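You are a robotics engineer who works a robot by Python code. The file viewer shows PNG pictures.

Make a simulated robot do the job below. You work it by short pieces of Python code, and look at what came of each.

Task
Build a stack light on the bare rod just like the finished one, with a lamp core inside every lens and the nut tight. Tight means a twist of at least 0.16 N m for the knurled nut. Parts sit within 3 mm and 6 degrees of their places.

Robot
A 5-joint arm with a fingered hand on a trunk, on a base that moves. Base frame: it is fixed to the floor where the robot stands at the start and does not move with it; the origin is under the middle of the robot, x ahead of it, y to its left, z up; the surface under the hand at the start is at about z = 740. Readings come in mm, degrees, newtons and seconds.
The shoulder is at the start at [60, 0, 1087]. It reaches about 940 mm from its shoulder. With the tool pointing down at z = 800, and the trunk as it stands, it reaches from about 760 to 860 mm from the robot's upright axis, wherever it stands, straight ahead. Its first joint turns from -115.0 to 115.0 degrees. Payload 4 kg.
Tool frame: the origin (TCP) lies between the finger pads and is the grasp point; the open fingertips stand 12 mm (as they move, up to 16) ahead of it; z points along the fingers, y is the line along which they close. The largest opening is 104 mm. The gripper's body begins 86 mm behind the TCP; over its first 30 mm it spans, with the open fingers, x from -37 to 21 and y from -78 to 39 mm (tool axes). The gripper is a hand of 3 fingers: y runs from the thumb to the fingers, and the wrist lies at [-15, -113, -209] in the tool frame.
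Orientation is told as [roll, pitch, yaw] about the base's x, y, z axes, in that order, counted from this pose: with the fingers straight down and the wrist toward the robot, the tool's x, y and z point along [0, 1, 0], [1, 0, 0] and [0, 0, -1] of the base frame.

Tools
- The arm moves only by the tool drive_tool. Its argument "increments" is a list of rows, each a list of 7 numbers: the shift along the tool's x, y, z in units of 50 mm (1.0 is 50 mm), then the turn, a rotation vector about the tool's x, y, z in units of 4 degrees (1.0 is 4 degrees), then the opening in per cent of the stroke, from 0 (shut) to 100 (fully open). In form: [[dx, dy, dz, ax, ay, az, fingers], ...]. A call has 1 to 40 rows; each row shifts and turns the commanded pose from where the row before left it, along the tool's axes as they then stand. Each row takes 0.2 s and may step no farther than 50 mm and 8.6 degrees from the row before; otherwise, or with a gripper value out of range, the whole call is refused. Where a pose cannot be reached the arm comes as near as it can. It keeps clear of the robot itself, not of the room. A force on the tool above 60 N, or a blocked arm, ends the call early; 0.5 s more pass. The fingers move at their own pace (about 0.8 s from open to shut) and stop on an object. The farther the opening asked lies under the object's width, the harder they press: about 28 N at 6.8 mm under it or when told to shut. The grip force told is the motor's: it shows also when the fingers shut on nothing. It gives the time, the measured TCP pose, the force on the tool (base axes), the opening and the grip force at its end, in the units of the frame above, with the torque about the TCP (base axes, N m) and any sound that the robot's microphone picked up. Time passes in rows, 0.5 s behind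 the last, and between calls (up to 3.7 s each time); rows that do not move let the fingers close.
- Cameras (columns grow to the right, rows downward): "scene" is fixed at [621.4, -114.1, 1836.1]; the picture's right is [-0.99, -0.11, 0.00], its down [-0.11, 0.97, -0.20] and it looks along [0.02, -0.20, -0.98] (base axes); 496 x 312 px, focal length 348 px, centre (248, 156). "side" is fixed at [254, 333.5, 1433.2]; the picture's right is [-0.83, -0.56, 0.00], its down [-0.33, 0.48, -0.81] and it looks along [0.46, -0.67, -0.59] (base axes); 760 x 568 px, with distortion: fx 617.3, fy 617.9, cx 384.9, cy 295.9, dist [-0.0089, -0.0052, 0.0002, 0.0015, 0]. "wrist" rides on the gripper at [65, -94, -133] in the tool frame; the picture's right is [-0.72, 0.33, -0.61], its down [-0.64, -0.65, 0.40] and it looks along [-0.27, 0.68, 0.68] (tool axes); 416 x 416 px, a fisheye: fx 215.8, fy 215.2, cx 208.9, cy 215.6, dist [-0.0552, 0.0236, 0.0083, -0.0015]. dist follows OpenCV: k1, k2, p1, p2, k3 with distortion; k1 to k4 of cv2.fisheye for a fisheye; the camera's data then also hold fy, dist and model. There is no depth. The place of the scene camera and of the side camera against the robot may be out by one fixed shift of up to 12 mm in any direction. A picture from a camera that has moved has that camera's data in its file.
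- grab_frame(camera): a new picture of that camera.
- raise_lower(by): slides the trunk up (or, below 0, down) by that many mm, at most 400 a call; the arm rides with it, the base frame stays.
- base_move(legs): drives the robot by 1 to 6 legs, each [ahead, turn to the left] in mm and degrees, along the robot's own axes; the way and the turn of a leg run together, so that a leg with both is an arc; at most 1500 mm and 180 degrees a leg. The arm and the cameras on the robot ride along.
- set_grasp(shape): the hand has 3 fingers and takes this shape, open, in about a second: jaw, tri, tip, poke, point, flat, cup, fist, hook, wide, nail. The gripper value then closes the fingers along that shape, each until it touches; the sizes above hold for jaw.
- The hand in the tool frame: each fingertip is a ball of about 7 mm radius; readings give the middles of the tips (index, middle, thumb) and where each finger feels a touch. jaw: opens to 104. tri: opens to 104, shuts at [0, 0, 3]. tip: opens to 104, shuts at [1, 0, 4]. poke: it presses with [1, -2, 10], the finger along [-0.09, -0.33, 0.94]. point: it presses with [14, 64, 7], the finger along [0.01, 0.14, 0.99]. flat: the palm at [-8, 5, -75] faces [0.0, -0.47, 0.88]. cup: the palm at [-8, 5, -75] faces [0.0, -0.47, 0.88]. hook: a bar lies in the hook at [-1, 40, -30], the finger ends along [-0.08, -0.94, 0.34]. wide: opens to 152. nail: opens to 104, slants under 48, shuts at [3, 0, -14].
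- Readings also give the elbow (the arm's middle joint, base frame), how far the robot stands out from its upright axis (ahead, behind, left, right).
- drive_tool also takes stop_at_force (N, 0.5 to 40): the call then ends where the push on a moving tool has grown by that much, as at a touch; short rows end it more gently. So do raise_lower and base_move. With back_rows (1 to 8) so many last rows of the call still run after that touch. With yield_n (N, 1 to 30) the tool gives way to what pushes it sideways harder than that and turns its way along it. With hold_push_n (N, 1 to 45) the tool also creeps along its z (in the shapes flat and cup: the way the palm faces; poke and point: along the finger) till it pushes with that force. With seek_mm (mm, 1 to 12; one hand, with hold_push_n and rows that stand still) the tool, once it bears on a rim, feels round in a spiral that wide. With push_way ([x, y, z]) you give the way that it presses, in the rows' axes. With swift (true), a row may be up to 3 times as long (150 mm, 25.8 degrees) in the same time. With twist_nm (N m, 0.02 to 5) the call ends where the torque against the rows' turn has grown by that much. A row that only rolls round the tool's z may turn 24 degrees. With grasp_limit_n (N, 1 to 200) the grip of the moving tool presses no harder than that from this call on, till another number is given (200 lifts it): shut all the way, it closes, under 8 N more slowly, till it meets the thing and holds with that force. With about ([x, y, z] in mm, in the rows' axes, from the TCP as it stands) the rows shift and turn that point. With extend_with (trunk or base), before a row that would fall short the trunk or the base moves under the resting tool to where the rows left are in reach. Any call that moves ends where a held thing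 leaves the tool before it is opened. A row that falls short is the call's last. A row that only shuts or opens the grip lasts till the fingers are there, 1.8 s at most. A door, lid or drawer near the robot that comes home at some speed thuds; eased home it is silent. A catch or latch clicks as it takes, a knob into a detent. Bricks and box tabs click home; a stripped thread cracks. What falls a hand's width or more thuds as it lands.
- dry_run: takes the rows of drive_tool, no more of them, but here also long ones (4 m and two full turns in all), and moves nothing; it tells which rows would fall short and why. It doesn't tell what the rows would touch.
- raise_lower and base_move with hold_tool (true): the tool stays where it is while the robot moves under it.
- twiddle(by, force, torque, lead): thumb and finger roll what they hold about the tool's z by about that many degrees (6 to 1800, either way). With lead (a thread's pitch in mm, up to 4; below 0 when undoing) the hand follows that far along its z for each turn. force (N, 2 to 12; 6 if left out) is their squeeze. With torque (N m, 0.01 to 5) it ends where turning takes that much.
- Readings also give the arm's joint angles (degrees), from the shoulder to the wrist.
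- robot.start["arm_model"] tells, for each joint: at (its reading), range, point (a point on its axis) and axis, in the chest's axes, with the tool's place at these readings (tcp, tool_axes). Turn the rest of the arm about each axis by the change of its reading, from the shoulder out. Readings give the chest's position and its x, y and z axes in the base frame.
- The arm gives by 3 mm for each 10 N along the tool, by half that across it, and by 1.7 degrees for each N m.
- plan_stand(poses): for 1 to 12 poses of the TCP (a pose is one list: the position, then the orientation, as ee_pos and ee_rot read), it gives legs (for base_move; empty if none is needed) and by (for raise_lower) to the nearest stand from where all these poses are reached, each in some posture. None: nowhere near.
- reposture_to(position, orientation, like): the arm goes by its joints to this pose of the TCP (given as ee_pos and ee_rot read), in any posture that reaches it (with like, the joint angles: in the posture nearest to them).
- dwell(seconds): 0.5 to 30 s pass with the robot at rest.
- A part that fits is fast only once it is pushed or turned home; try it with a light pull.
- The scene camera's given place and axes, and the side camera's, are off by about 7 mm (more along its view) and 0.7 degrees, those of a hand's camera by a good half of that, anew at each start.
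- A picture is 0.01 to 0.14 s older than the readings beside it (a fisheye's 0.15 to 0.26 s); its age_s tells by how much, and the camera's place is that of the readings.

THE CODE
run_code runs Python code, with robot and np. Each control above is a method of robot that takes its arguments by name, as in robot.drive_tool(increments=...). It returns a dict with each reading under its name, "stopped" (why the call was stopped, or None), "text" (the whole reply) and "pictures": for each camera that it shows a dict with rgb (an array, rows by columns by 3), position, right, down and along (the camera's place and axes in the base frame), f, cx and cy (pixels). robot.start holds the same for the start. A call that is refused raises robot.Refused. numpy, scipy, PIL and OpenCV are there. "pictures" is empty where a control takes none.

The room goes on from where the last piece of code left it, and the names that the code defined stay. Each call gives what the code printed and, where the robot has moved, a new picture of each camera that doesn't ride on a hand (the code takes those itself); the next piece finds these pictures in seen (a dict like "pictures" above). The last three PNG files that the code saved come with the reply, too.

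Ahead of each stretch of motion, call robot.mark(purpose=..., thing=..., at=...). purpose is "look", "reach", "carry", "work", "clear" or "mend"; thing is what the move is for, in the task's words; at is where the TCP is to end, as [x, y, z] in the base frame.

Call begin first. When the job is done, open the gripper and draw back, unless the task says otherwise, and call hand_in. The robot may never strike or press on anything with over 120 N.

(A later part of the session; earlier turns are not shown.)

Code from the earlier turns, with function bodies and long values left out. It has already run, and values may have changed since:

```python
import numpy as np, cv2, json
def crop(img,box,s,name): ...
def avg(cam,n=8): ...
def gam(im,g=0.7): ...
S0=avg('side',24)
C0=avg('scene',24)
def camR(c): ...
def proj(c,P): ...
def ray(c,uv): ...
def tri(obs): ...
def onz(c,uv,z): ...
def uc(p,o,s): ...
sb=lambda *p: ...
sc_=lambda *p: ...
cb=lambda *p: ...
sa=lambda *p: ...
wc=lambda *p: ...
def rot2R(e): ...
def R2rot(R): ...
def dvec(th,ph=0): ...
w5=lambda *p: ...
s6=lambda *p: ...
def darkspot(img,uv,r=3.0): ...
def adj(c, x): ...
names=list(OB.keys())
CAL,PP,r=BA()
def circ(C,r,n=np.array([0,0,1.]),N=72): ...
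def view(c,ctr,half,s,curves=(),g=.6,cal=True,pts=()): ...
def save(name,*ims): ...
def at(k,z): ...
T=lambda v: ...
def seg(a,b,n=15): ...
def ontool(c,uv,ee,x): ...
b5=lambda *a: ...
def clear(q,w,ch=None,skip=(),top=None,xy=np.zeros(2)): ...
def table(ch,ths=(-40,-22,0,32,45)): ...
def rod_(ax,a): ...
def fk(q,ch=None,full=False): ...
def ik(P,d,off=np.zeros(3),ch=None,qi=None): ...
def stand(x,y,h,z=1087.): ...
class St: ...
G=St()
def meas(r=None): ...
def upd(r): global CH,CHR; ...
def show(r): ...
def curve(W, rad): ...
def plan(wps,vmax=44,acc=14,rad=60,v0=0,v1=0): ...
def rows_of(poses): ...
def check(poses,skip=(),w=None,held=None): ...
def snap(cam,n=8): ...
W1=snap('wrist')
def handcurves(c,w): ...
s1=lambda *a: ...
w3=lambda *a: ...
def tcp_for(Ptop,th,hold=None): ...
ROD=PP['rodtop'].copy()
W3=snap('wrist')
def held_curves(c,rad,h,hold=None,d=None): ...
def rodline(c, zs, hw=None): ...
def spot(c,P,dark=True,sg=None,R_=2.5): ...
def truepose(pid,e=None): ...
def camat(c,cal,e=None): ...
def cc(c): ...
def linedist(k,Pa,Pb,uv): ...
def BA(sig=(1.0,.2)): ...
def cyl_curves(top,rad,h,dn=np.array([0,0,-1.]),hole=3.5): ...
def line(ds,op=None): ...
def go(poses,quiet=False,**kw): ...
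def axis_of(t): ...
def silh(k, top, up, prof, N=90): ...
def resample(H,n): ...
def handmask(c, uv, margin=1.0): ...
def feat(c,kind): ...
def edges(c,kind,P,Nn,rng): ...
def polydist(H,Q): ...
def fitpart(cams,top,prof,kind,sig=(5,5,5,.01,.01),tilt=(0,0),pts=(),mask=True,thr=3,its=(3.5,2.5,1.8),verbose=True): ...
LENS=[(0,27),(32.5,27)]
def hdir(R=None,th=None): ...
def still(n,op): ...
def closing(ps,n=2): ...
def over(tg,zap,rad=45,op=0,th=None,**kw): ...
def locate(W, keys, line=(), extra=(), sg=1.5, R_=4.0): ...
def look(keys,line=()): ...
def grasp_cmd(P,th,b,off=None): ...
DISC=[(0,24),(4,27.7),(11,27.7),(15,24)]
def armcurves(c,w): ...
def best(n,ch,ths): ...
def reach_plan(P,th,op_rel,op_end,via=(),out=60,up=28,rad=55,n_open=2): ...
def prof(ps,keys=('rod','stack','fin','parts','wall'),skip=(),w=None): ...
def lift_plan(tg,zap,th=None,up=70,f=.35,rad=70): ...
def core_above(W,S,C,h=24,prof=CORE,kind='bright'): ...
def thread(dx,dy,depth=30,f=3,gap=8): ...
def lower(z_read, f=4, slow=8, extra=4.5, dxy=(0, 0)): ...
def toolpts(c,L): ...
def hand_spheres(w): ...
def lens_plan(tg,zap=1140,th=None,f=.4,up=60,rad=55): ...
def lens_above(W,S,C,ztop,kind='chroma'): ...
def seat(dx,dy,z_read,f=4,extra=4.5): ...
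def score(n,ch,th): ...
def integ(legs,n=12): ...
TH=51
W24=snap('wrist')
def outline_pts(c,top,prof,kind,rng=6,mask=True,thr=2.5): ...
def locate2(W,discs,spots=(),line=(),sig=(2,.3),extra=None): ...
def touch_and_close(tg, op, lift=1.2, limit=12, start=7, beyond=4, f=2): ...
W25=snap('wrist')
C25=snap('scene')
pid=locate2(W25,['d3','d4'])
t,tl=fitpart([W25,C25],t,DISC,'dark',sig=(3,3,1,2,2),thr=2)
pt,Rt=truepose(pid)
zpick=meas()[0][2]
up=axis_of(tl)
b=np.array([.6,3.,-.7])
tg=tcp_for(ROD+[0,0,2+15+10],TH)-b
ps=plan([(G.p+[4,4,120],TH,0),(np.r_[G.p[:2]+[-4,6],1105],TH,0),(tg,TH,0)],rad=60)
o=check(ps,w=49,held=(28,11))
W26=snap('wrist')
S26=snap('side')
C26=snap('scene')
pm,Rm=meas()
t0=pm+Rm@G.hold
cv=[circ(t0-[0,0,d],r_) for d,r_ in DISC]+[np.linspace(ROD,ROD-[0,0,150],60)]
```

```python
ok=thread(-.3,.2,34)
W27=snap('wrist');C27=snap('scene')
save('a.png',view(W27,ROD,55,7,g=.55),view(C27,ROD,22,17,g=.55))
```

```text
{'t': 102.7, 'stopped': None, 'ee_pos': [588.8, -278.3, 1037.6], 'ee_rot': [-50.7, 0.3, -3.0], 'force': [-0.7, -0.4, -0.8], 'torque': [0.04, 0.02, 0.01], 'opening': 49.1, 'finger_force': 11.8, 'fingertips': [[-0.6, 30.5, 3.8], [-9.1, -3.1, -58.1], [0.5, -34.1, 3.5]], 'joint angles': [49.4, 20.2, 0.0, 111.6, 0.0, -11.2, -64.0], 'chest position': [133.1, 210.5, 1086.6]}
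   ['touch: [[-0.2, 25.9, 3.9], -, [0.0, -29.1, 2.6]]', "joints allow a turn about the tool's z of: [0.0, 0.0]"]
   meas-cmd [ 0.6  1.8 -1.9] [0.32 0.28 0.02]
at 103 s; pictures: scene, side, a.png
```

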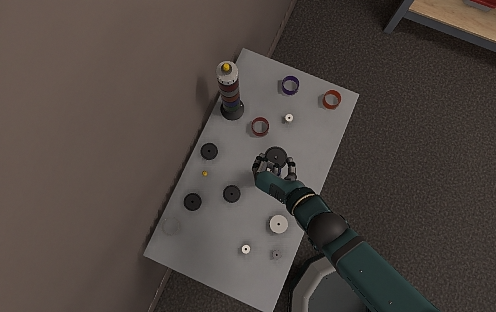

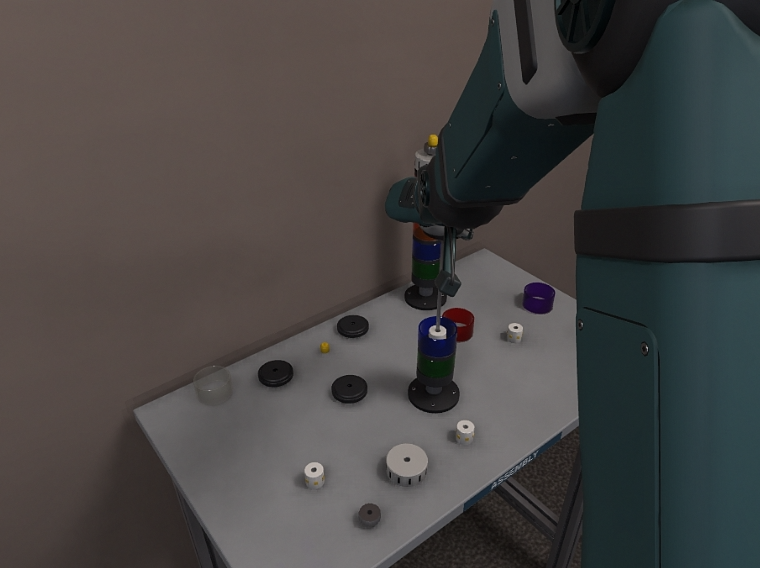

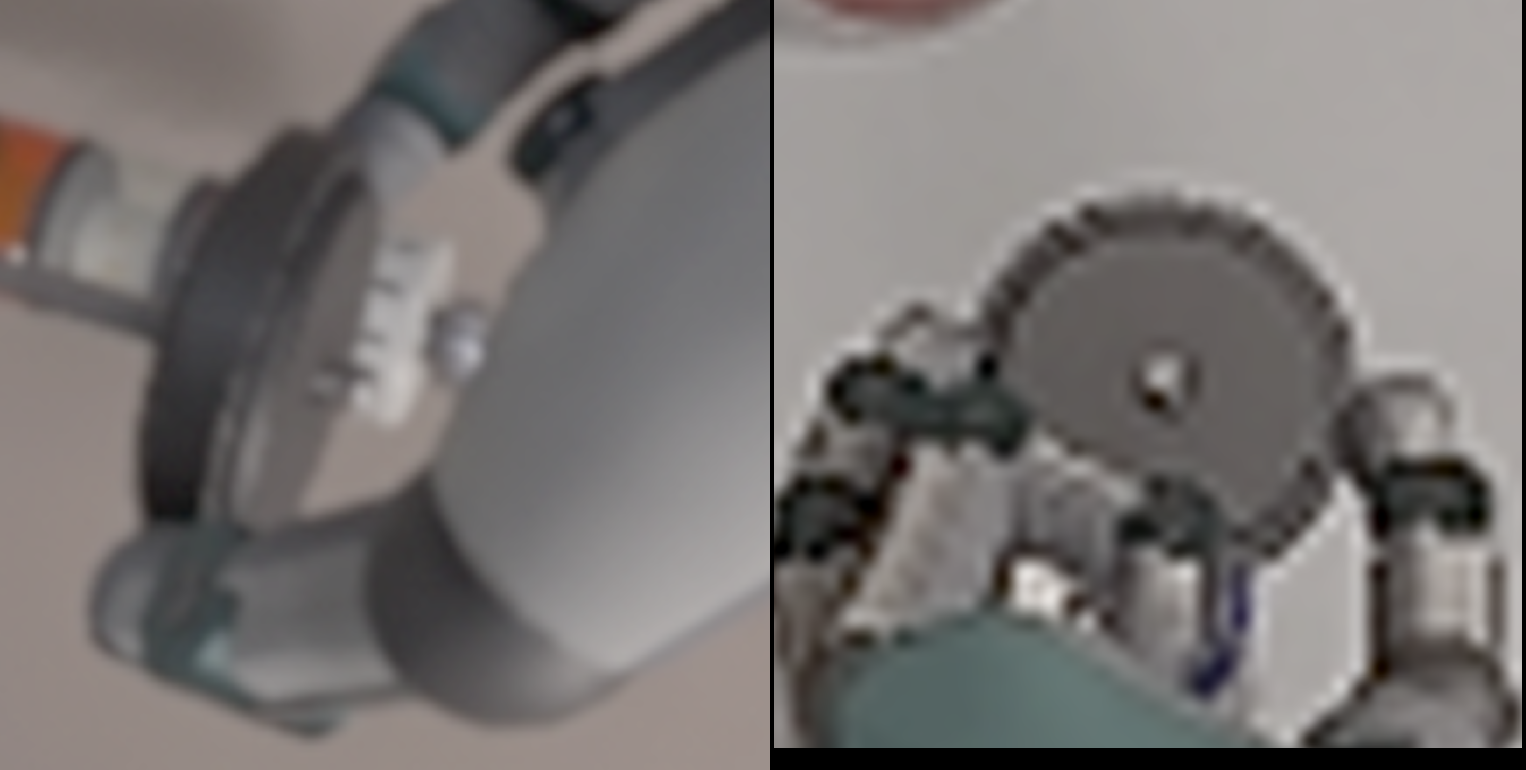

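```python
r=lower(zpick+128.5)
W28=snap('wrist');C28=snap('scene')
save('a.png',view(W28,meas()[0]-[0,0,20],75,6,g=.55),view(C28,meas()[0],22,17,g=.55))
```

```text
{'t': 104.6, 'stopped': None, 'ee_pos': [588.0, -279.0, 888.0], 'ee_rot': [-50.7, 0.3, -3.0], 'force': [0.3, 0.0, -0.9], 'torque': [0.02, 0.01, 0.0], 'opening': 48.5, 'finger_force': 11.9, 'fingertips': [[-0.6, 30.5, 3.8], [-9.1, -3.1, -58.1], [0.5, -34.1, 3.5]], 'joint angles': [49.5, 38.7, 0.0, 113.3, 0.0, -31.4, -64.0], 'chest position': [133.1, 210.4, 1086.6]}
   ['touch: [[0.1, 26.1, 4.0], -, [0.0, -29.3, 2.2]]', "joints allow a turn about the tool's z of: [0.0, 0.0]"]
   meas-cmd [-0.2  1.1 -0. ] [0.32 0.28 0.02]
{'t': 106.6, 'stopped': "stopped in row 7: the force on the tool changed by as much as was asked; the commanded pose now lies on the row's line, as far along as the tool got", 'ee_pos': [587.4, -277.8, 879.7], 'ee_rot': [-50.6, 0.2, -3.0], 'force': [0.5, -0.2, 2.1], 'torque': [0.01, 0.03, -0.01], 'opening': 48.4, 'finger_force': 11.4, 'fingertips': [[-0.6, 30.5, 3.8], [-9.7, -1.5, -57.9], [0.5, -34.1, 3.5]], 'joint angles': [49.5, 40.0, 0.0, 113.1, 0.0, -32.5, -64.0], 'chest position': [133.0, 210.6, 1086.6]}
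   ['touch: [[-0.1, 25.3, 3.2], -, [0.1, -28.9, 1.5]]', "joints allow a turn about the tool's z of: [0.0, 0.0]", "stopped in row 7: the force on the tool changed by as much as was asked; the commanded pose now lies on the row's line, as far along as the tool got"]
   meas-cmd [-0.2  1.1 -0. ] [ 0.41  0.18 -0.01]
   seated at 879.7 expected 878.1
at 107 s; pictures: scene, side, a.png
```

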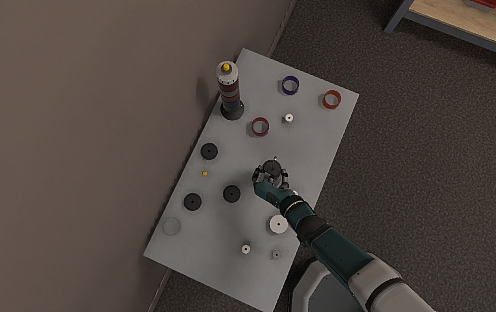

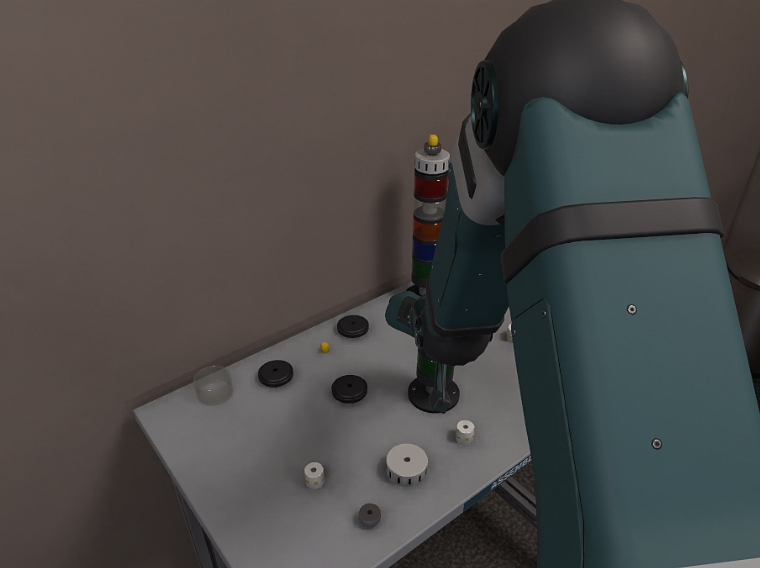

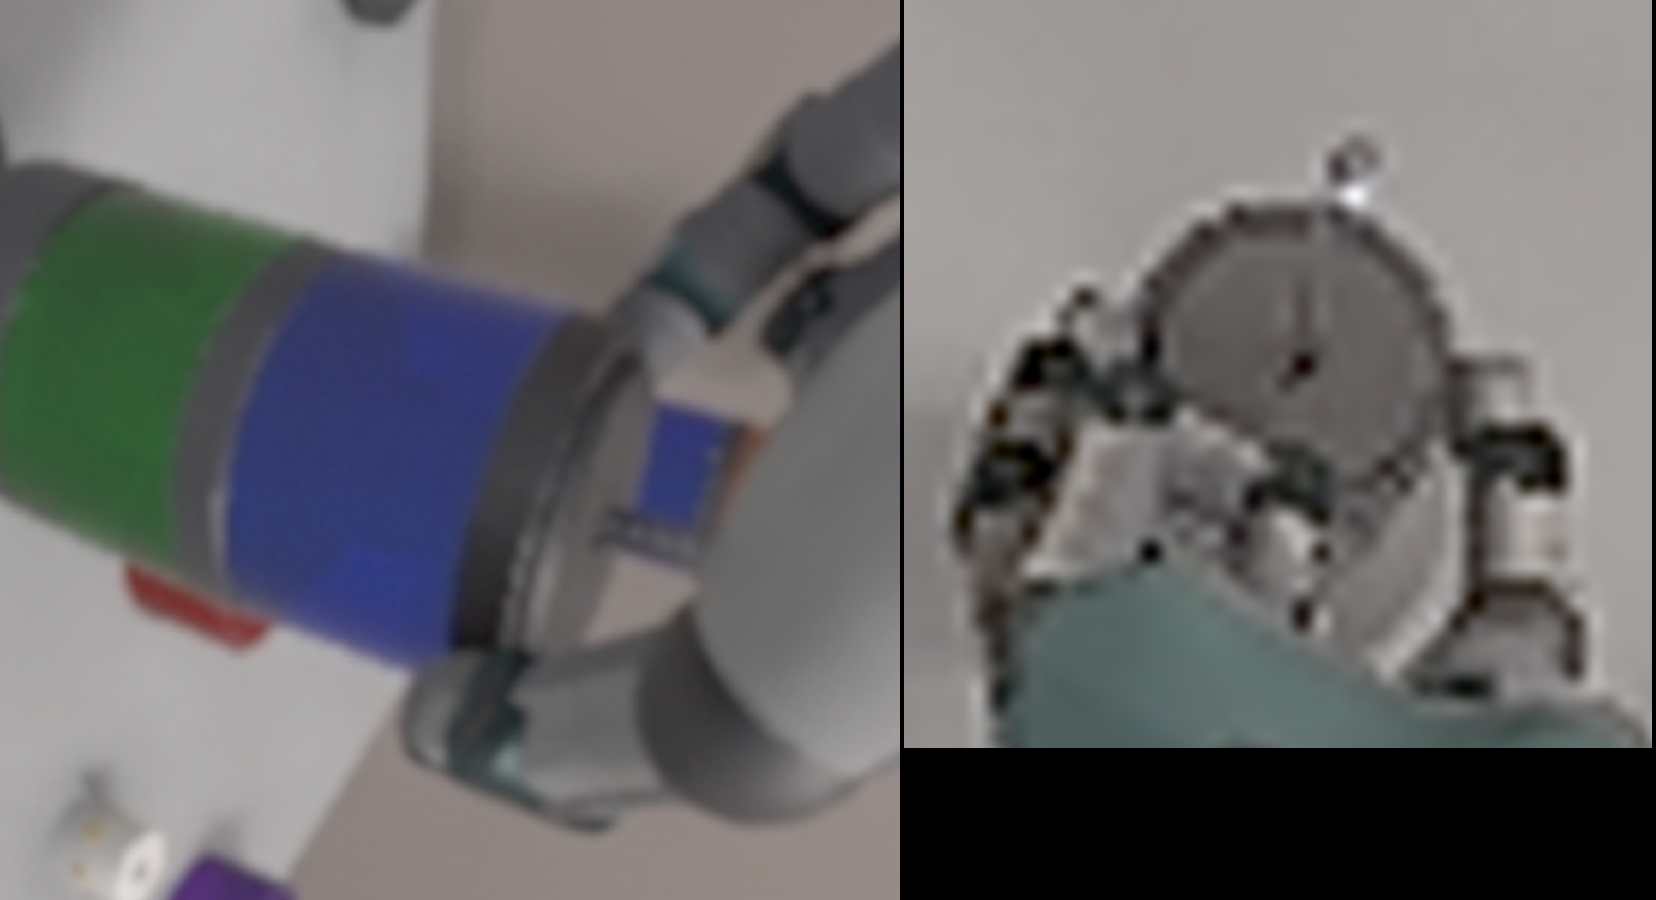

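```python
G.top=884;ZT=739.7;TH=-26
def reach_plan(P,th,op_rel,op_end,via=(),out=60,up=28,rad=55,n_open=2,vmax=44):
    G.op=op_rel;sgn=-1 if G.th<=0 else 1
    return still(n_open,op_rel)+plan([(G.p+sgn*hdir()*out+[0,0,up],G.th,op_rel)]+[(v[0],v[1] if len(v)>1 else th,v[2] if len(v)>2 else op_end) for v in via]+[(P,th,op_end)],rad=rad,vmax=vmax)
PINCH=np.array([0,-2.2,3.4])
pre=grasp_cmd(at('c1',ZT+55),TH,np.array([.5,2,0]))
ps=reach_plan(pre,TH,72,46,via=[(pre+[-5,-25,45],-18,50)],out=65,up=20,vmax=41)
prof(ps);check(ps)
```

```text
[ 588. -279.  880.] 51 72 {'rod': 3, 'stack': 7}
[ 588. -279.  880.] 51 72 {'rod': 3, 'stack': 7}
[ 588. -272.  882.] 51 72 {'rod': 10, 'stack': 8}
[ 589. -253.  887.] 51 72 {'rod': 29, 'stack': 14}
[ 592. -228.  890.] 47 71 {'stack': 29}
[ 595. -207.  890.] 43 69 {'stack': 45}
[ 598. -192.  888.] 38 68 {}
[ 601. -179.  884.] 33 66 {}
[ 604. -168.  880.] 27 64 {}
[ 607. -158.  876.] 22 63 {}
[ 610. -148.  872.] 17 61 {}
[ 612. -137.  867.] 12 60 {}
[ 615. -127.  863.] 7 58 {}
[ 618. -117.  858.] 1 56 {}
[ 621. -106.  852.] -4 54 {}
[624. -96. 845.] -9 53 {}
[627. -85. 836.] -14 51 {}
[629. -73. 825.] -19 49 {}
[632. -63. 812.] -23 47 {'parts': 38}
[633. -56. 802.] -25 46 {'parts': 29}
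[634. -54. 798.] -26 46 {'parts': 26}
21 rows {'rod': (3, 0), 'fin': (195, 0), 'wall': (216, 1), 'stack': (7, 0), 'parts': (26, 20)} maxrot 2.06
at 107 s; pictures: none, as the robot has not moved
```

```python
robot.mark(purpose='reach',thing='lamp core',at=list(at('c1',ZT+19)))
r=go(ps)
def core_look(n):
    W=snap('wrist');k=cc(W);u=spot(W,at(n,ZT+24),sg=1.8,R_=6);H=onz(k,u,ZT+24);print('hole',H.round(1),'known',PP[n].round(1))
    save('a.png',view(W,H,30,12,cyl_curves(H,12,24)[:3],g=.7),view(snap('side'),at('rodbase',850),(40,60),6,g=.6))
    return H
H=core_look('c1')
```

```text
{'t': 111.9, 'stopped': None, 'ee_pos': [634.8, -52.7, 796.7], 'ee_rot': [26.2, 0.3, -64.9], 'force': [-0.6, -0.9, 0.1], 'torque': [0.02, 0.0, 0.01], 'opening': 48.6, 'finger_force': 0.0, 'fingertips': [[0.3, 30.2, 4.3], [-9.6, -3.9, -47.3], [0.0, -31.9, 3.0]], 'joint angles': [35.3, 41.3, 0.0, 126.7, 0.0, -32.0, 39.3], 'chest position': [133.1, 210.6, 1086.6]}
   ["joints allow a turn about the tool's z of: [0.0, 0.0]"]
   meas-cmd [ 1.1  1.4 -1.1] [ 0.36 -0.05  0.12]
hole [635.2 -50.3 763.7] known [634.6 -49.4 763.8]
at 112 s; pictures: scene, side, a.png
```

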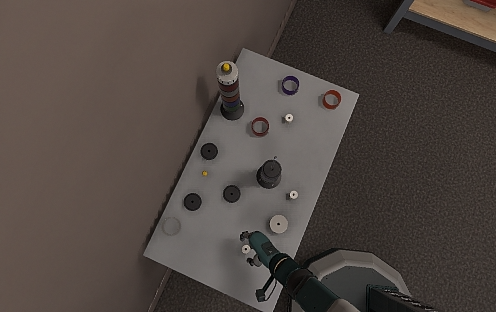

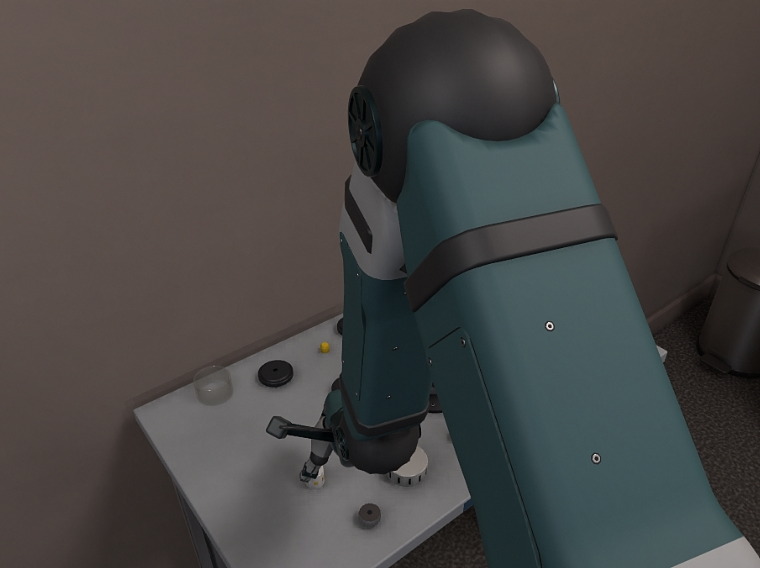

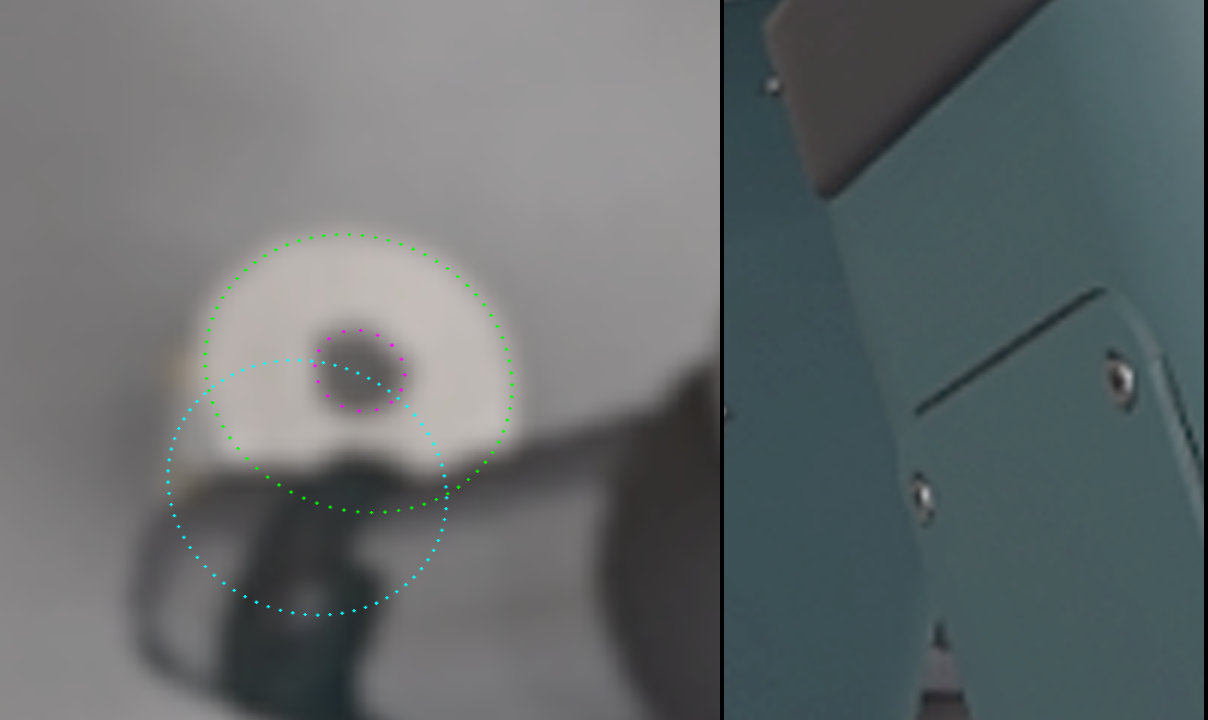

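```python
def pinch_core(H,n):
    global zpick
    b=meas()[0]-G.p;tg=grasp_cmd(H-[0,0,7],G.th,b)
    ps=plan([(tg+[0,0,18],G.th,44),(tg,G.th,44)],acc=11)
    r=go(closing(ps),grasp_limit_n=10)
    assert 14<r['opening']<22 and r['finger_force']>7
    W=snap('wrist');pm,Rm=meas();u=spot(W,H,sg=2,R_=6);zpick=pm[2];G.gone.add(n);G.op=0
    ft=np.array(r['fingertips']);c=(ft[0]+ft[2])/2-dvec(G.th)*(H[2]-pm[2]+dvec(G.th)@(ft[0]+ft[2])/2)
    v=Rm.T@(onz(cc(W),u,H[2])-pm) if u is not None else c
    G.hold=(v+c)/2;print('hold: seen',v.round(1),'from tips',c.round(1))
pinch_core(H,'c1')
tg=tcp_for(ROD+[0,0,2+24+10],TH)-np.array([1.,2.,-.7]);print(tg)
ps=lift_plan(tg,1118,f=.45);o=check(ps,w=20,held=(13,19))
assert min(v[0] for v in o.values())>=9
robot.mark(purpose='carry',thing='lamp core',at=[float(tg[0]),float(tg[1]),903.])
r=go(ps)
W29,S29,C29=look(['d1','d3','d4','c2','buz','nut'],[970,950,930])
t,tl=core_above(W29,S29,C29)
```

```text
{'t': 115.1, 'stopped': None, 'ee_pos': [633.5, -54.4, 759.2], 'ee_rot': [26.0, 0.2, -65.2], 'force': [-0.4, -0.3, 0.0], 'torque': [0.01, -0.02, -0.02], 'opening': 19.6, 'finger_force': 9.9, 'fingertips': [[0.9, 16.1, 4.3], [-8.6, -2.8, -53.6], [-0.3, -17.3, 3.5]], 'joint angles': [35.4, 47.8, 0.0, 124.3, 0.0, -36.0, 39.2], 'chest position': [133.1, 210.6, 1086.6]}
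   ['mean force: [0.03, 0.02, -0.04]', 'touch: [[1.2, 12.3, 4.0], -, [0.2, -11.7, 3.0]]', "joints allow a turn about the tool's z of: [0.0, 0.0]"]
   meas-cmd [-0.2 -0.1 -1.6] [ 0.18  0.08 -0.16]
hold: seen [ 5.4 -1.1 -2.4] from tips [ 3.8 -0.6 -3.2]
[ 582.97208784 -283.66955564 1081.81161327]
15 rows {'rod': (21, 14), 'fin': (209, 14), 'wall': (253, 14), 'stack': (134, 4), 'parts': (59, 0), 'held-rod': (11, 14), 'held-fin': (213, 14)} maxrot 0.79
{'t': 118.6, 'stopped': None, 'ee_pos': [585.2, -282.6, 1079.5], 'ee_rot': [25.7, 0.4, -84.9], 'force': [0.4, 0.4, -0.3], 'torque': [-0.02, 0.01, -0.03], 'opening': 19.6, 'finger_force': 10.3, 'fingertips': [[0.9, 16.1, 4.3], [-9.1, -1.3, -57.5], [1.2, -17.5, 3.4]], 'joint angles': [55.4, 19.6, 0.0, 98.1, 0.0, 18.6, 39.0], 'chest position': [133.0, 210.5, 1086.6]}
   ['touch: [[0.6, 11.8, 3.6], -, [0.9, -11.6, 3.0]]', "joints allow a turn about the tool's z of: [0.0, 0.0]"]
   meas-cmd [ 2.2  1.1 -2.3] [0.37 0.33 0.14]
pose 18 err [-0.65 -0.02 -0.53 -0.01  0.08  0.07] true-cmd [ 1.6  1.1 -2.8] ['d1', 'd3', 'd4', 'c2', 'buz'] 2 res [ 0.2 -0.  -0.   0.1 -0.   0.3 -0.1 -0.3  0.  -0.1 -0.4  4.2]
guess-rod [ 0.6 -1.  33.8]
wrist hole on z [-0.6 -1.8 33.8]
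scene hole on z [-1.6 -2.3 33.8]
top [ 586.8 -282.6 1083.6] tilt [0.4 0.4] edge bias [0.43] n [39] sd [0.69 1.21 0.65 1.3  1.52] cost 3.8
  side: top-rod [ 0. -2. 34.] bottom-rod [-0.1 -2.2 10. ]
top [ 586.2 -281.9 1084.1] tilt [-0.1  0. ] edge bias [0.44] n [40] sd [0.28 0.47 0.43 1.24 1.72] cost 4.2
  all: top-rod [-0.5 -1.3 34.5] bottom-rod [-0.5 -1.4 10.5]
at 119 s; pictures: scene, side, a.png
```

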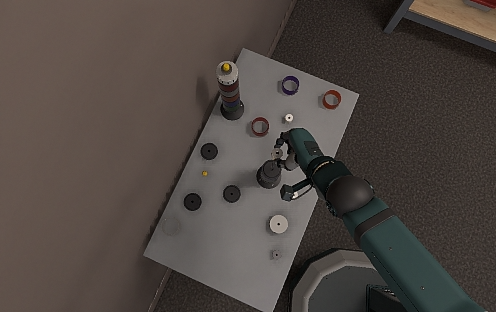

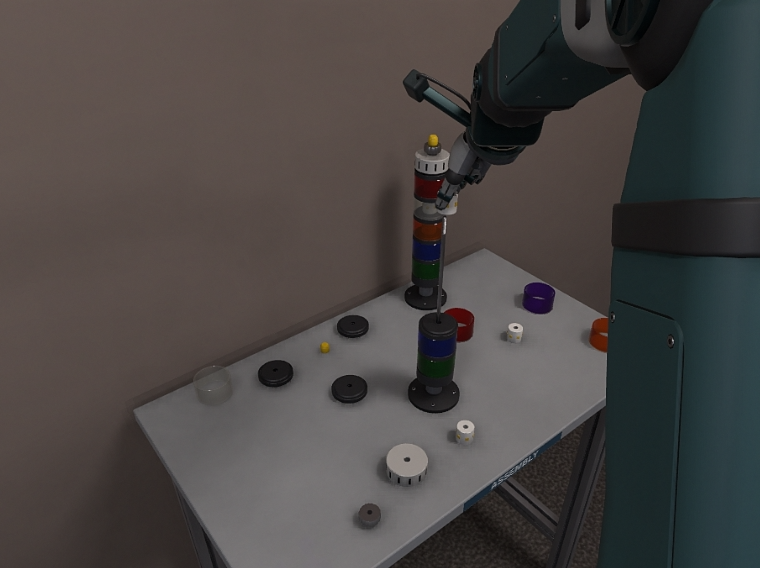

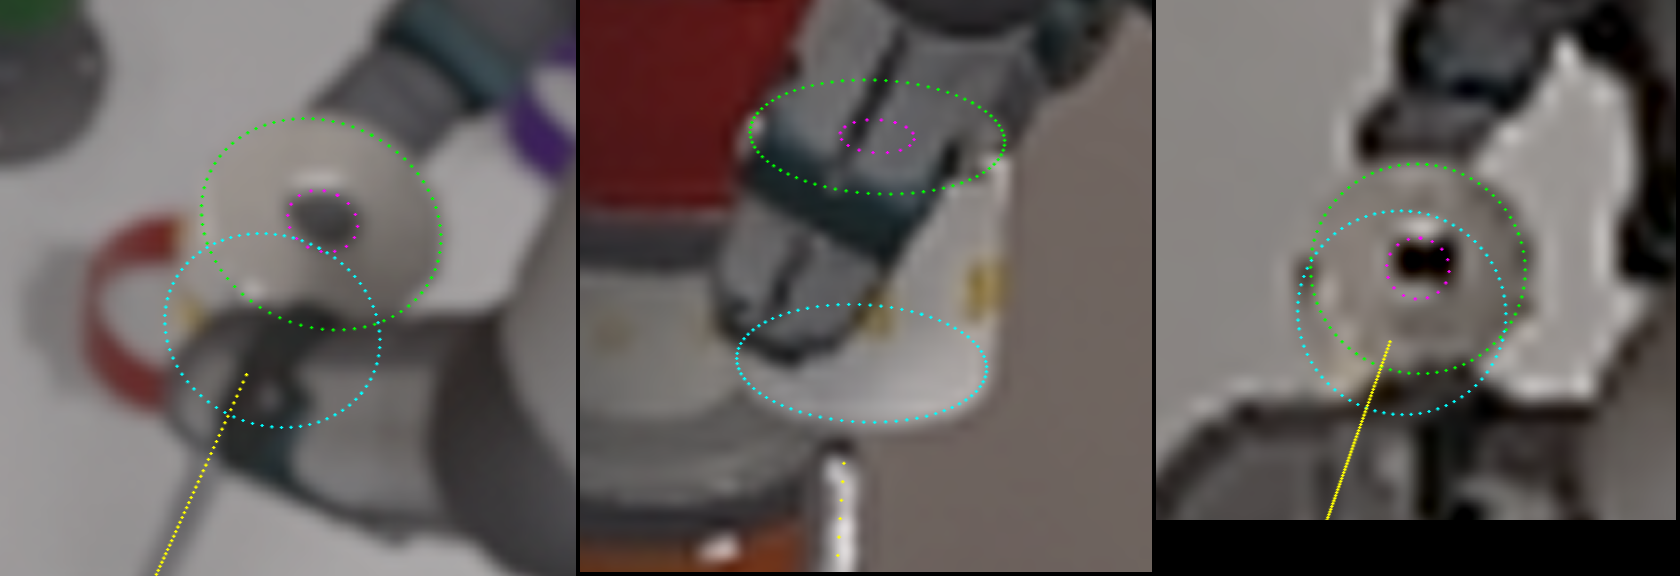

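```python
if thread(.6,1.7,28):
    lower(zpick+143.5,f=3)
W30=snap('wrist');S30=snap('side')
save('a.png',view(W30,meas()[0],55,7,g=.5),view(S30,meas()[0],36,11,g=.5))
```

```text
{'t': 120.7, 'stopped': None, 'ee_pos': [584.4, -280.3, 1051.7], 'ee_rot': [25.9, 0.4, -84.8], 'force': [-0.2, 0.8, 0.2], 'torque': [-0.03, -0.03, -0.02], 'opening': 19.6, 'finger_force': 9.9, 'fingertips': [[0.9, 16.1, 4.3], [-9.1, -1.3, -57.5], [1.2, -17.5, 3.4]], 'joint angles': [55.2, 21.3, 0.0, 100.5, 0.0, 14.5, 39.1], 'chest position': [133.0, 210.6, 1086.6]}
   ['touch: [[0.4, 11.8, 4.1], -, [1.1, -10.7, 3.2]]', "joints allow a turn about the tool's z of: [0.0, 0.0]"]
   meas-cmd [ 0.8  1.7 -2.1] [0.39 0.14 0.09]
{'t': 122.5, 'stopped': None, 'ee_pos': [585.4, -280.9, 911.5], 'ee_rot': [25.9, 0.4, -84.8], 'force': [-0.1, -1.0, 0.3], 'torque': [0.0, 0.0, 0.02], 'opening': 19.6, 'finger_force': 10.1, 'fingertips': [[0.9, 16.1, 4.3], [-9.1, -1.3, -57.5], [1.2, -17.5, 3.4]], 'joint angles': [55.2, 34.9, 0.0, 105.7, 0.0, -4.3, 39.1], 'chest position': [133.1, 210.4, 1086.6]}
   ['touch: [[0.7, 12.2, 4.1], -, [1.2, -11.2, 2.7]]', "joints allow a turn about the tool's z of: [0.0, 0.0]"]
   meas-cmd [ 1.8  1.1 -1.3] [0.39 0.14 0.1 ]
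{'t': 124.4, 'stopped': "stopped in row 7: the force on the tool changed by as much as was asked; the commanded pose now lies on the row's line, as far along as the tool got", 'ee_pos': [584.8, -281.2, 903.0], 'ee_rot': [25.8, 0.3, -84.8], 'force': [-0.6, -0.1, 1.8], 'torque': [-0.03, 0.0, 0.0], 'opening': 19.6, 'finger_force': 9.8, 'fingertips': [[0.9, 16.1, 4.3], [-9.1, -1.3, -57.5], [1.2, -17.5, 3.4]], 'joint angles': [55.3, 35.8, 0.0, 105.7, 0.0, -5.3, 39.0], 'chest position': [133.0, 210.6, 1086.6]}
   ['touch: [[0.8, 11.6, 3.4], -, [0.5, -11.7, 2.6]]', "joints allow a turn about the tool's z of: [0.0, 0.0]", "stopped in row 7: the force on the tool changed by as much as was asked; the commanded pose now lies on the row's line, as far along as the tool got"]
   meas-cmd [ 1.8  1.1 -1.3] [0.28 0.23 0.16]
   seated at 903.0 expected 902.7
at 124 s; pictures: scene, side, a.png
```

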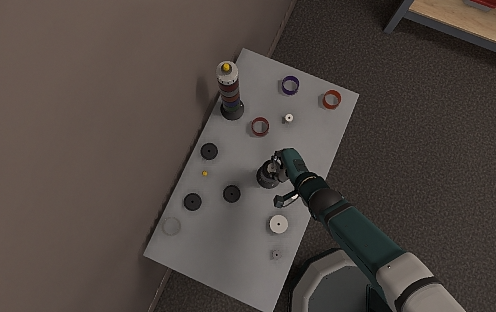

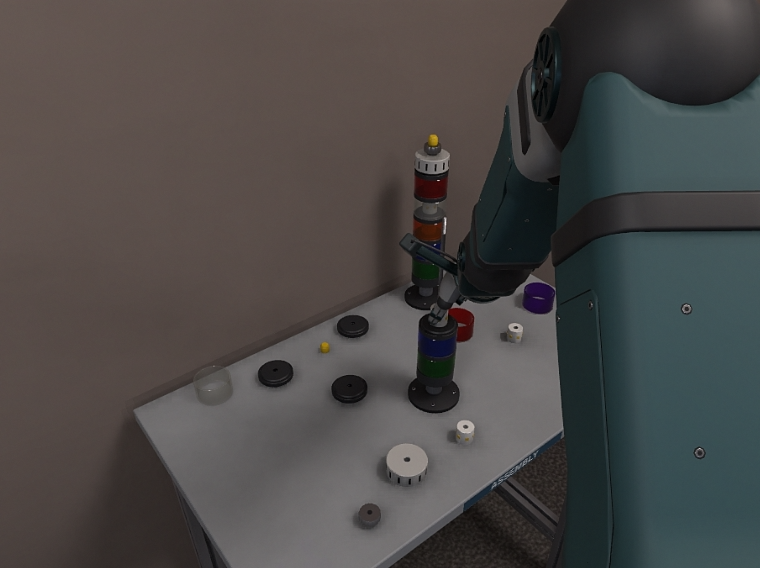

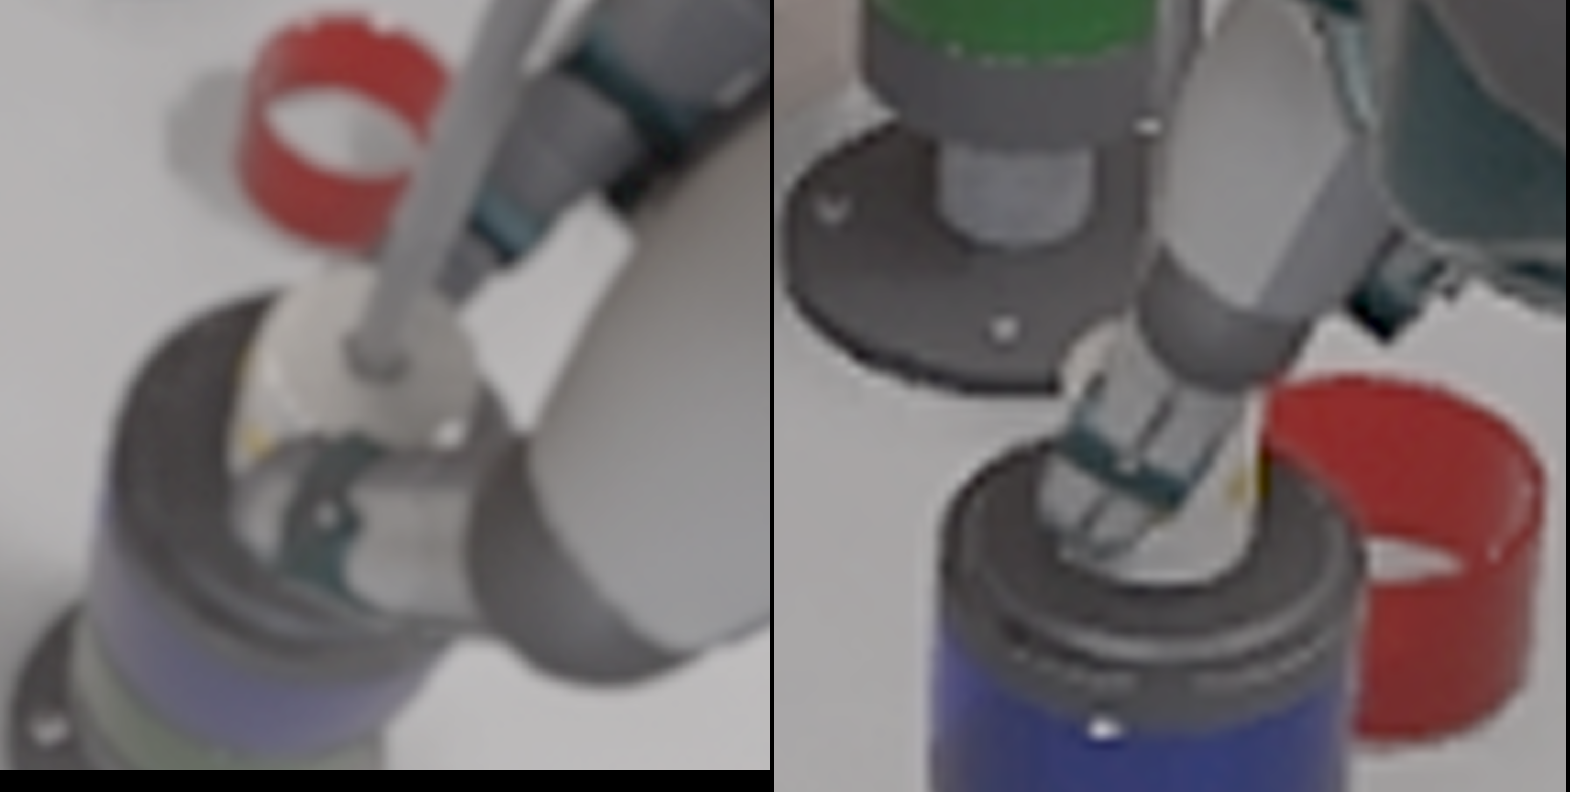

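```python
G.top=884;TH=-28
b=np.array([1.,1.2,-1.5])
pre=grasp_cmd(np.r_[L_orange[:2],ZT+33+32],TH,b)
ps=reach_plan(pre,TH,46,72,via=[(pre+[14,35,45],)],out=60,up=15)
o=check(ps[3:]);gr=grasp_cmd(np.r_[L_orange[:2],ZT+26],TH,b);print(ik(gr,dvec(TH))[2:])
txt=robot.dry_run(increments=rows_of(ps+[(*ik(gr,dvec(TH))[:2],72)]))['text'];print(txt)
assert 'every row is in reach' in txt and min(v[0] for k,v in o.items() if k!='stack')>12
robot.mark(purpose='reach',thing='orange lens',at=list(gr))
r=go(ps)
def lens_look(xy,kind='chroma'):
    W=snap('wrist');t,_=fitpart([W],np.r_[xy[:2],ZT+32.5],LENS,kind,sig=(5,5,.3,.01,.01),its=(5,3,2));print('known',np.round(xy,1))
    save('a.png',view(W,(208,208),208,1.7,g=.6),view(W,t-[0,0,10],45,8,cyl_curves(t,27,32.5)[:3],g=.7));return t,W
tb,W31=lens_look(L_orange)
```

```text
11 rows {'rod': (28, 0), 'fin': (207, 0), 'wall': (272, 0), 'stack': (18, 0), 'parts': (28, 10)} maxrot 0.93
(array([77.87789375, 75.59985083, 52.05102462,  7.1893258 , 41.45499251]), np.float64(3.6166573793912363e-13))
every row is in reach
fingertips at the last pose, as now bent (base frame): [[402.0, -574.0, 766.0], [372.0, -544.0, 816.0], [412.0, -542.0, 767.0]]
{'t': 128.4, 'stopped': None, 'ee_pos': [404.4, -557.6, 807.5], 'ee_rot': [27.6, 0.1, -108.8], 'force': [-0.3, -0.5, 0.5], 'torque': [0.02, 0.01, 0.01], 'opening': 74.5, 'finger_force': 0.0, 'fingertips': [[0.8, 44.3, 3.9], [-8.3, -3.5, -48.1], [-0.3, -45.1, 2.2]], 'joint angles': [77.7, 70.9, 0.0, 54.8, 0.0, 9.4, 41.1], 'chest position': [133.0, 210.3, 1086.7]}
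   ["joints allow a turn about the tool's z of: [0.0, 0.0]"]
   meas-cmd [ 1.5  0.7 -1.7] [0.22 0.35 0.36]
top [ 408.3 -557.2  772.2] tilt [-0. -0.] edge bias [0.07] n [41] sd [0.19 0.32 0.3  0.01 0.01] cost 4.8
known [ 406.2 -555.5  771.8]
at 128 s; pictures: scene, side, a.png
```

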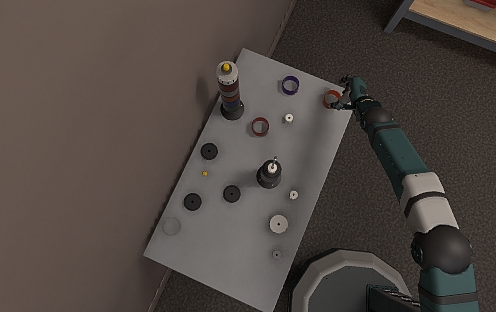

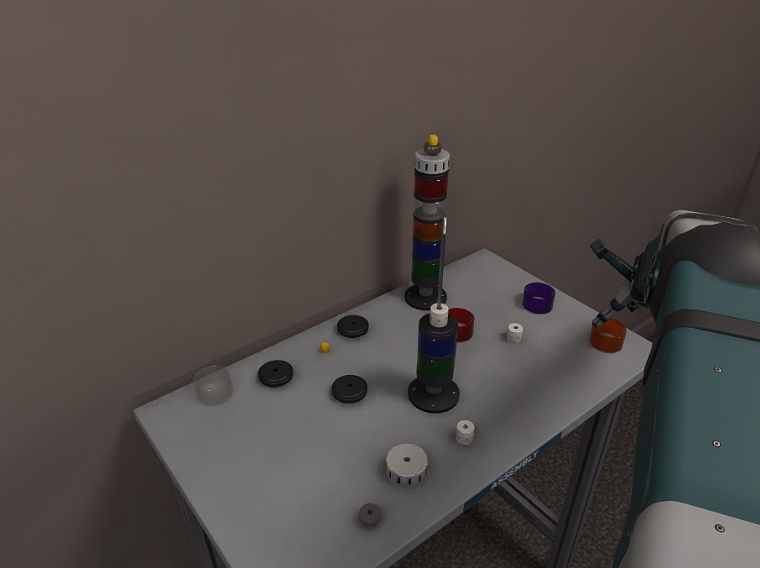

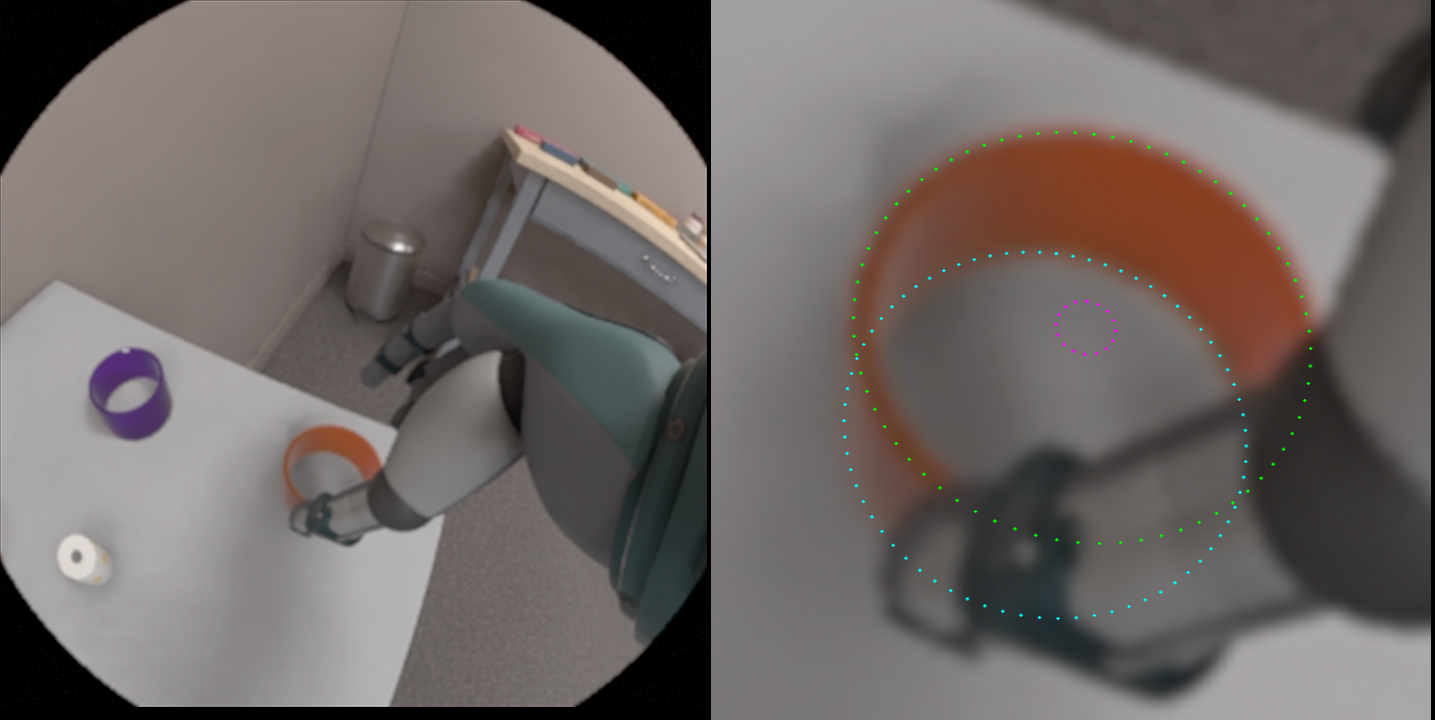

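```python
def pinch_lens(tb,n,kind='chroma',op=70,below=7.5):
    global zpick
    b=meas()[0]-G.p;tg=grasp_cmd(tb-[0,0,below],G.th,b)
    ps=plan([(tg+[0,0,20],G.th,op),(tg,G.th,op)],acc=10)
    r=go(closing(ps),grasp_limit_n=10)
    assert 44<r['opening']<53 and r['finger_force']>7
    W=snap('wrist');pm,Rm=meas();zpick=pm[2];G.gone.add(n);G.op=0
    ft=np.array(r['fingertips']);c=(ft[0]+ft[2])/2-dvec(G.th)*(tb[2]-pm[2]+dvec(G.th)@(ft[0]+ft[2])/2)
    v=c
    if kind: t,_=fitpart([W],pm+Rm@c,LENS,kind,sig=(5,5,.3,.01,.01));v=Rm.T@(t-pm)
    G.hold=(v+c)/2;print('hold: seen',v.round(1),'from tips',c.round(1));return W
pinch_lens(tb,'orange')
BL=np.array([.8,.8,-1.6])
tg=tcp_for(np.r_[ROD[:2],920],TH)-BL;tg[2]=zpick+139.5+11-BL[2];print(tg)
ps=lens_plan(tg,f=.45);o=check(ps,w=49,skip=['stack'],held=(28,30))
dd=np.array([np.r_[x[0][2],np.hypot(*(x[0]-tg)[:2])] for x in ps]);print(dd.round()[7:17].T)
assert all(z>1097 or d<8 or d>75 for z,d in dd) and o['rod'][0]>8
robot.mark(purpose='carry',thing='orange lens',at=list(tg-[0,0,11]))
r=go(ps)
W32,S32,C32=look(['d1','d3','d4','c2','buz'],[1000,1020])
lens_above(W32,S32,C32,738.4+139.5+32.5+meas()[0][2]-zpick-139.5)
```

```text
{'t': 131.4, 'stopped': None, 'ee_pos': [405.8, -559.0, 767.3], 'ee_rot': [27.7, 0.1, -108.7], 'force': [0.8, 0.0, 0.1], 'torque': [-0.04, -0.03, -0.01], 'opening': 47.3, 'finger_force': 9.5, 'fingertips': [[-1.0, 28.2, 3.6], [-9.4, -3.8, -54.0], [-0.5, -36.3, 2.6]], 'joint angles': [77.6, 76.4, 0.0, 50.7, 0.0, 7.9, 41.2], 'chest position': [133.0, 210.4, 1086.6]}
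   ['mean force: [0.03, 0.03, 0.09]', 'touch: [[0.0, 24.2, 3.7], -, [0.6, -29.7, 3.2]]', "joints allow a turn about the tool's z of: [0.0, 0.0]"]
   meas-cmd [ 1.2  0.4 -2.1] [0.19 0.25 0.35]
top [ 407.  -554.7  772.2] tilt [-0.  0.] edge bias [-0.05] n [31] sd [0.25 0.31 0.3  0.01 0.01] cost 3.2
hold: seen [ 2.1 -4.5 -4.4] from tips [ 3. -4. -4.]
[ 585.95785383 -285.6602758   919.4       ]
21 rows {'rod': (11, 16), 'fin': (188, 20), 'wall': (244, 15), 'parts': (106, 0), 'held-rod': (-26, 16), 'held-fin': (178, 12)} maxrot 0.85
[[1028. 1067. 1105. 1133. 1140. 1140. 1138. 1110. 1068. 1024.]
 [ 234.  216.  196.  163.  121.   78.   35.    4.    0.    0.]]
{'t': 136.1, 'stopped': None, 'ee_pos': [586.5, -284.3, 918.2], 'ee_rot': [27.9, 0.2, -86.5], 'force': [-0.4, 0.1, 0.4], 'torque': [-0.01, -0.03, -0.01], 'opening': 46.9, 'finger_force': 10.0, 'fingertips': [[-1.0, 28.2, 3.6], [-8.9, -3.5, -57.9], [-0.5, -36.3, 2.6]], 'joint angles': [55.3, 34.4, 0.0, 105.8, 0.0, -5.1, 41.5], 'chest position': [133.0, 210.6, 1086.6]}
   ['touch: [[-0.2, 23.9, 4.0], -, [0.6, -30.2, 2.4]]', "joints allow a turn about the tool's z of: [0.0, 0.0]"]
   meas-cmd [ 0.5  1.4 -1.2] [0.19 0.11 0.21]
pose 19 err [-1.1  -0.52  0.13 -0.04  0.    0.02] true-cmd [-0.6  0.8 -1.1] ['d1', 'd3', 'd4', 'c2', 'buz'] 2 res [ 0.1 -0.2  0.2  0.2 -0.1 -0.1 -0.1 -0.1  0.1  0.1 -0.1  0.1]
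guess-rod [-1.4  0. ] 923.2 expected top 921.8
top [ 585.9 -279.4  922.6] tilt [-0.1 -0.9] edge bias [0.4] n [31] sd [0.4  0.78 0.7  0.94 1.98] cost 5.6
  bottom-rod [-0.8  1.6]
top [ 584.7 -277.9  922.4] tilt [-4.9  3.9] edge bias [0.13] n [61] sd [0.64 1.02 0.71 1.41 2.04] cost 14.3
  bottom-rod [0.7 0.5]
top [ 586.  -278.9  922.3] tilt [-1.2  1.9] edge bias [0.22 0.47] n [30, 62] sd [0.35 0.68 0.55 0.8  1.44] cost 24.8
  bottom-rod [-0.1  0.6]
at 136 s; pictures: scene, side, a.png
```

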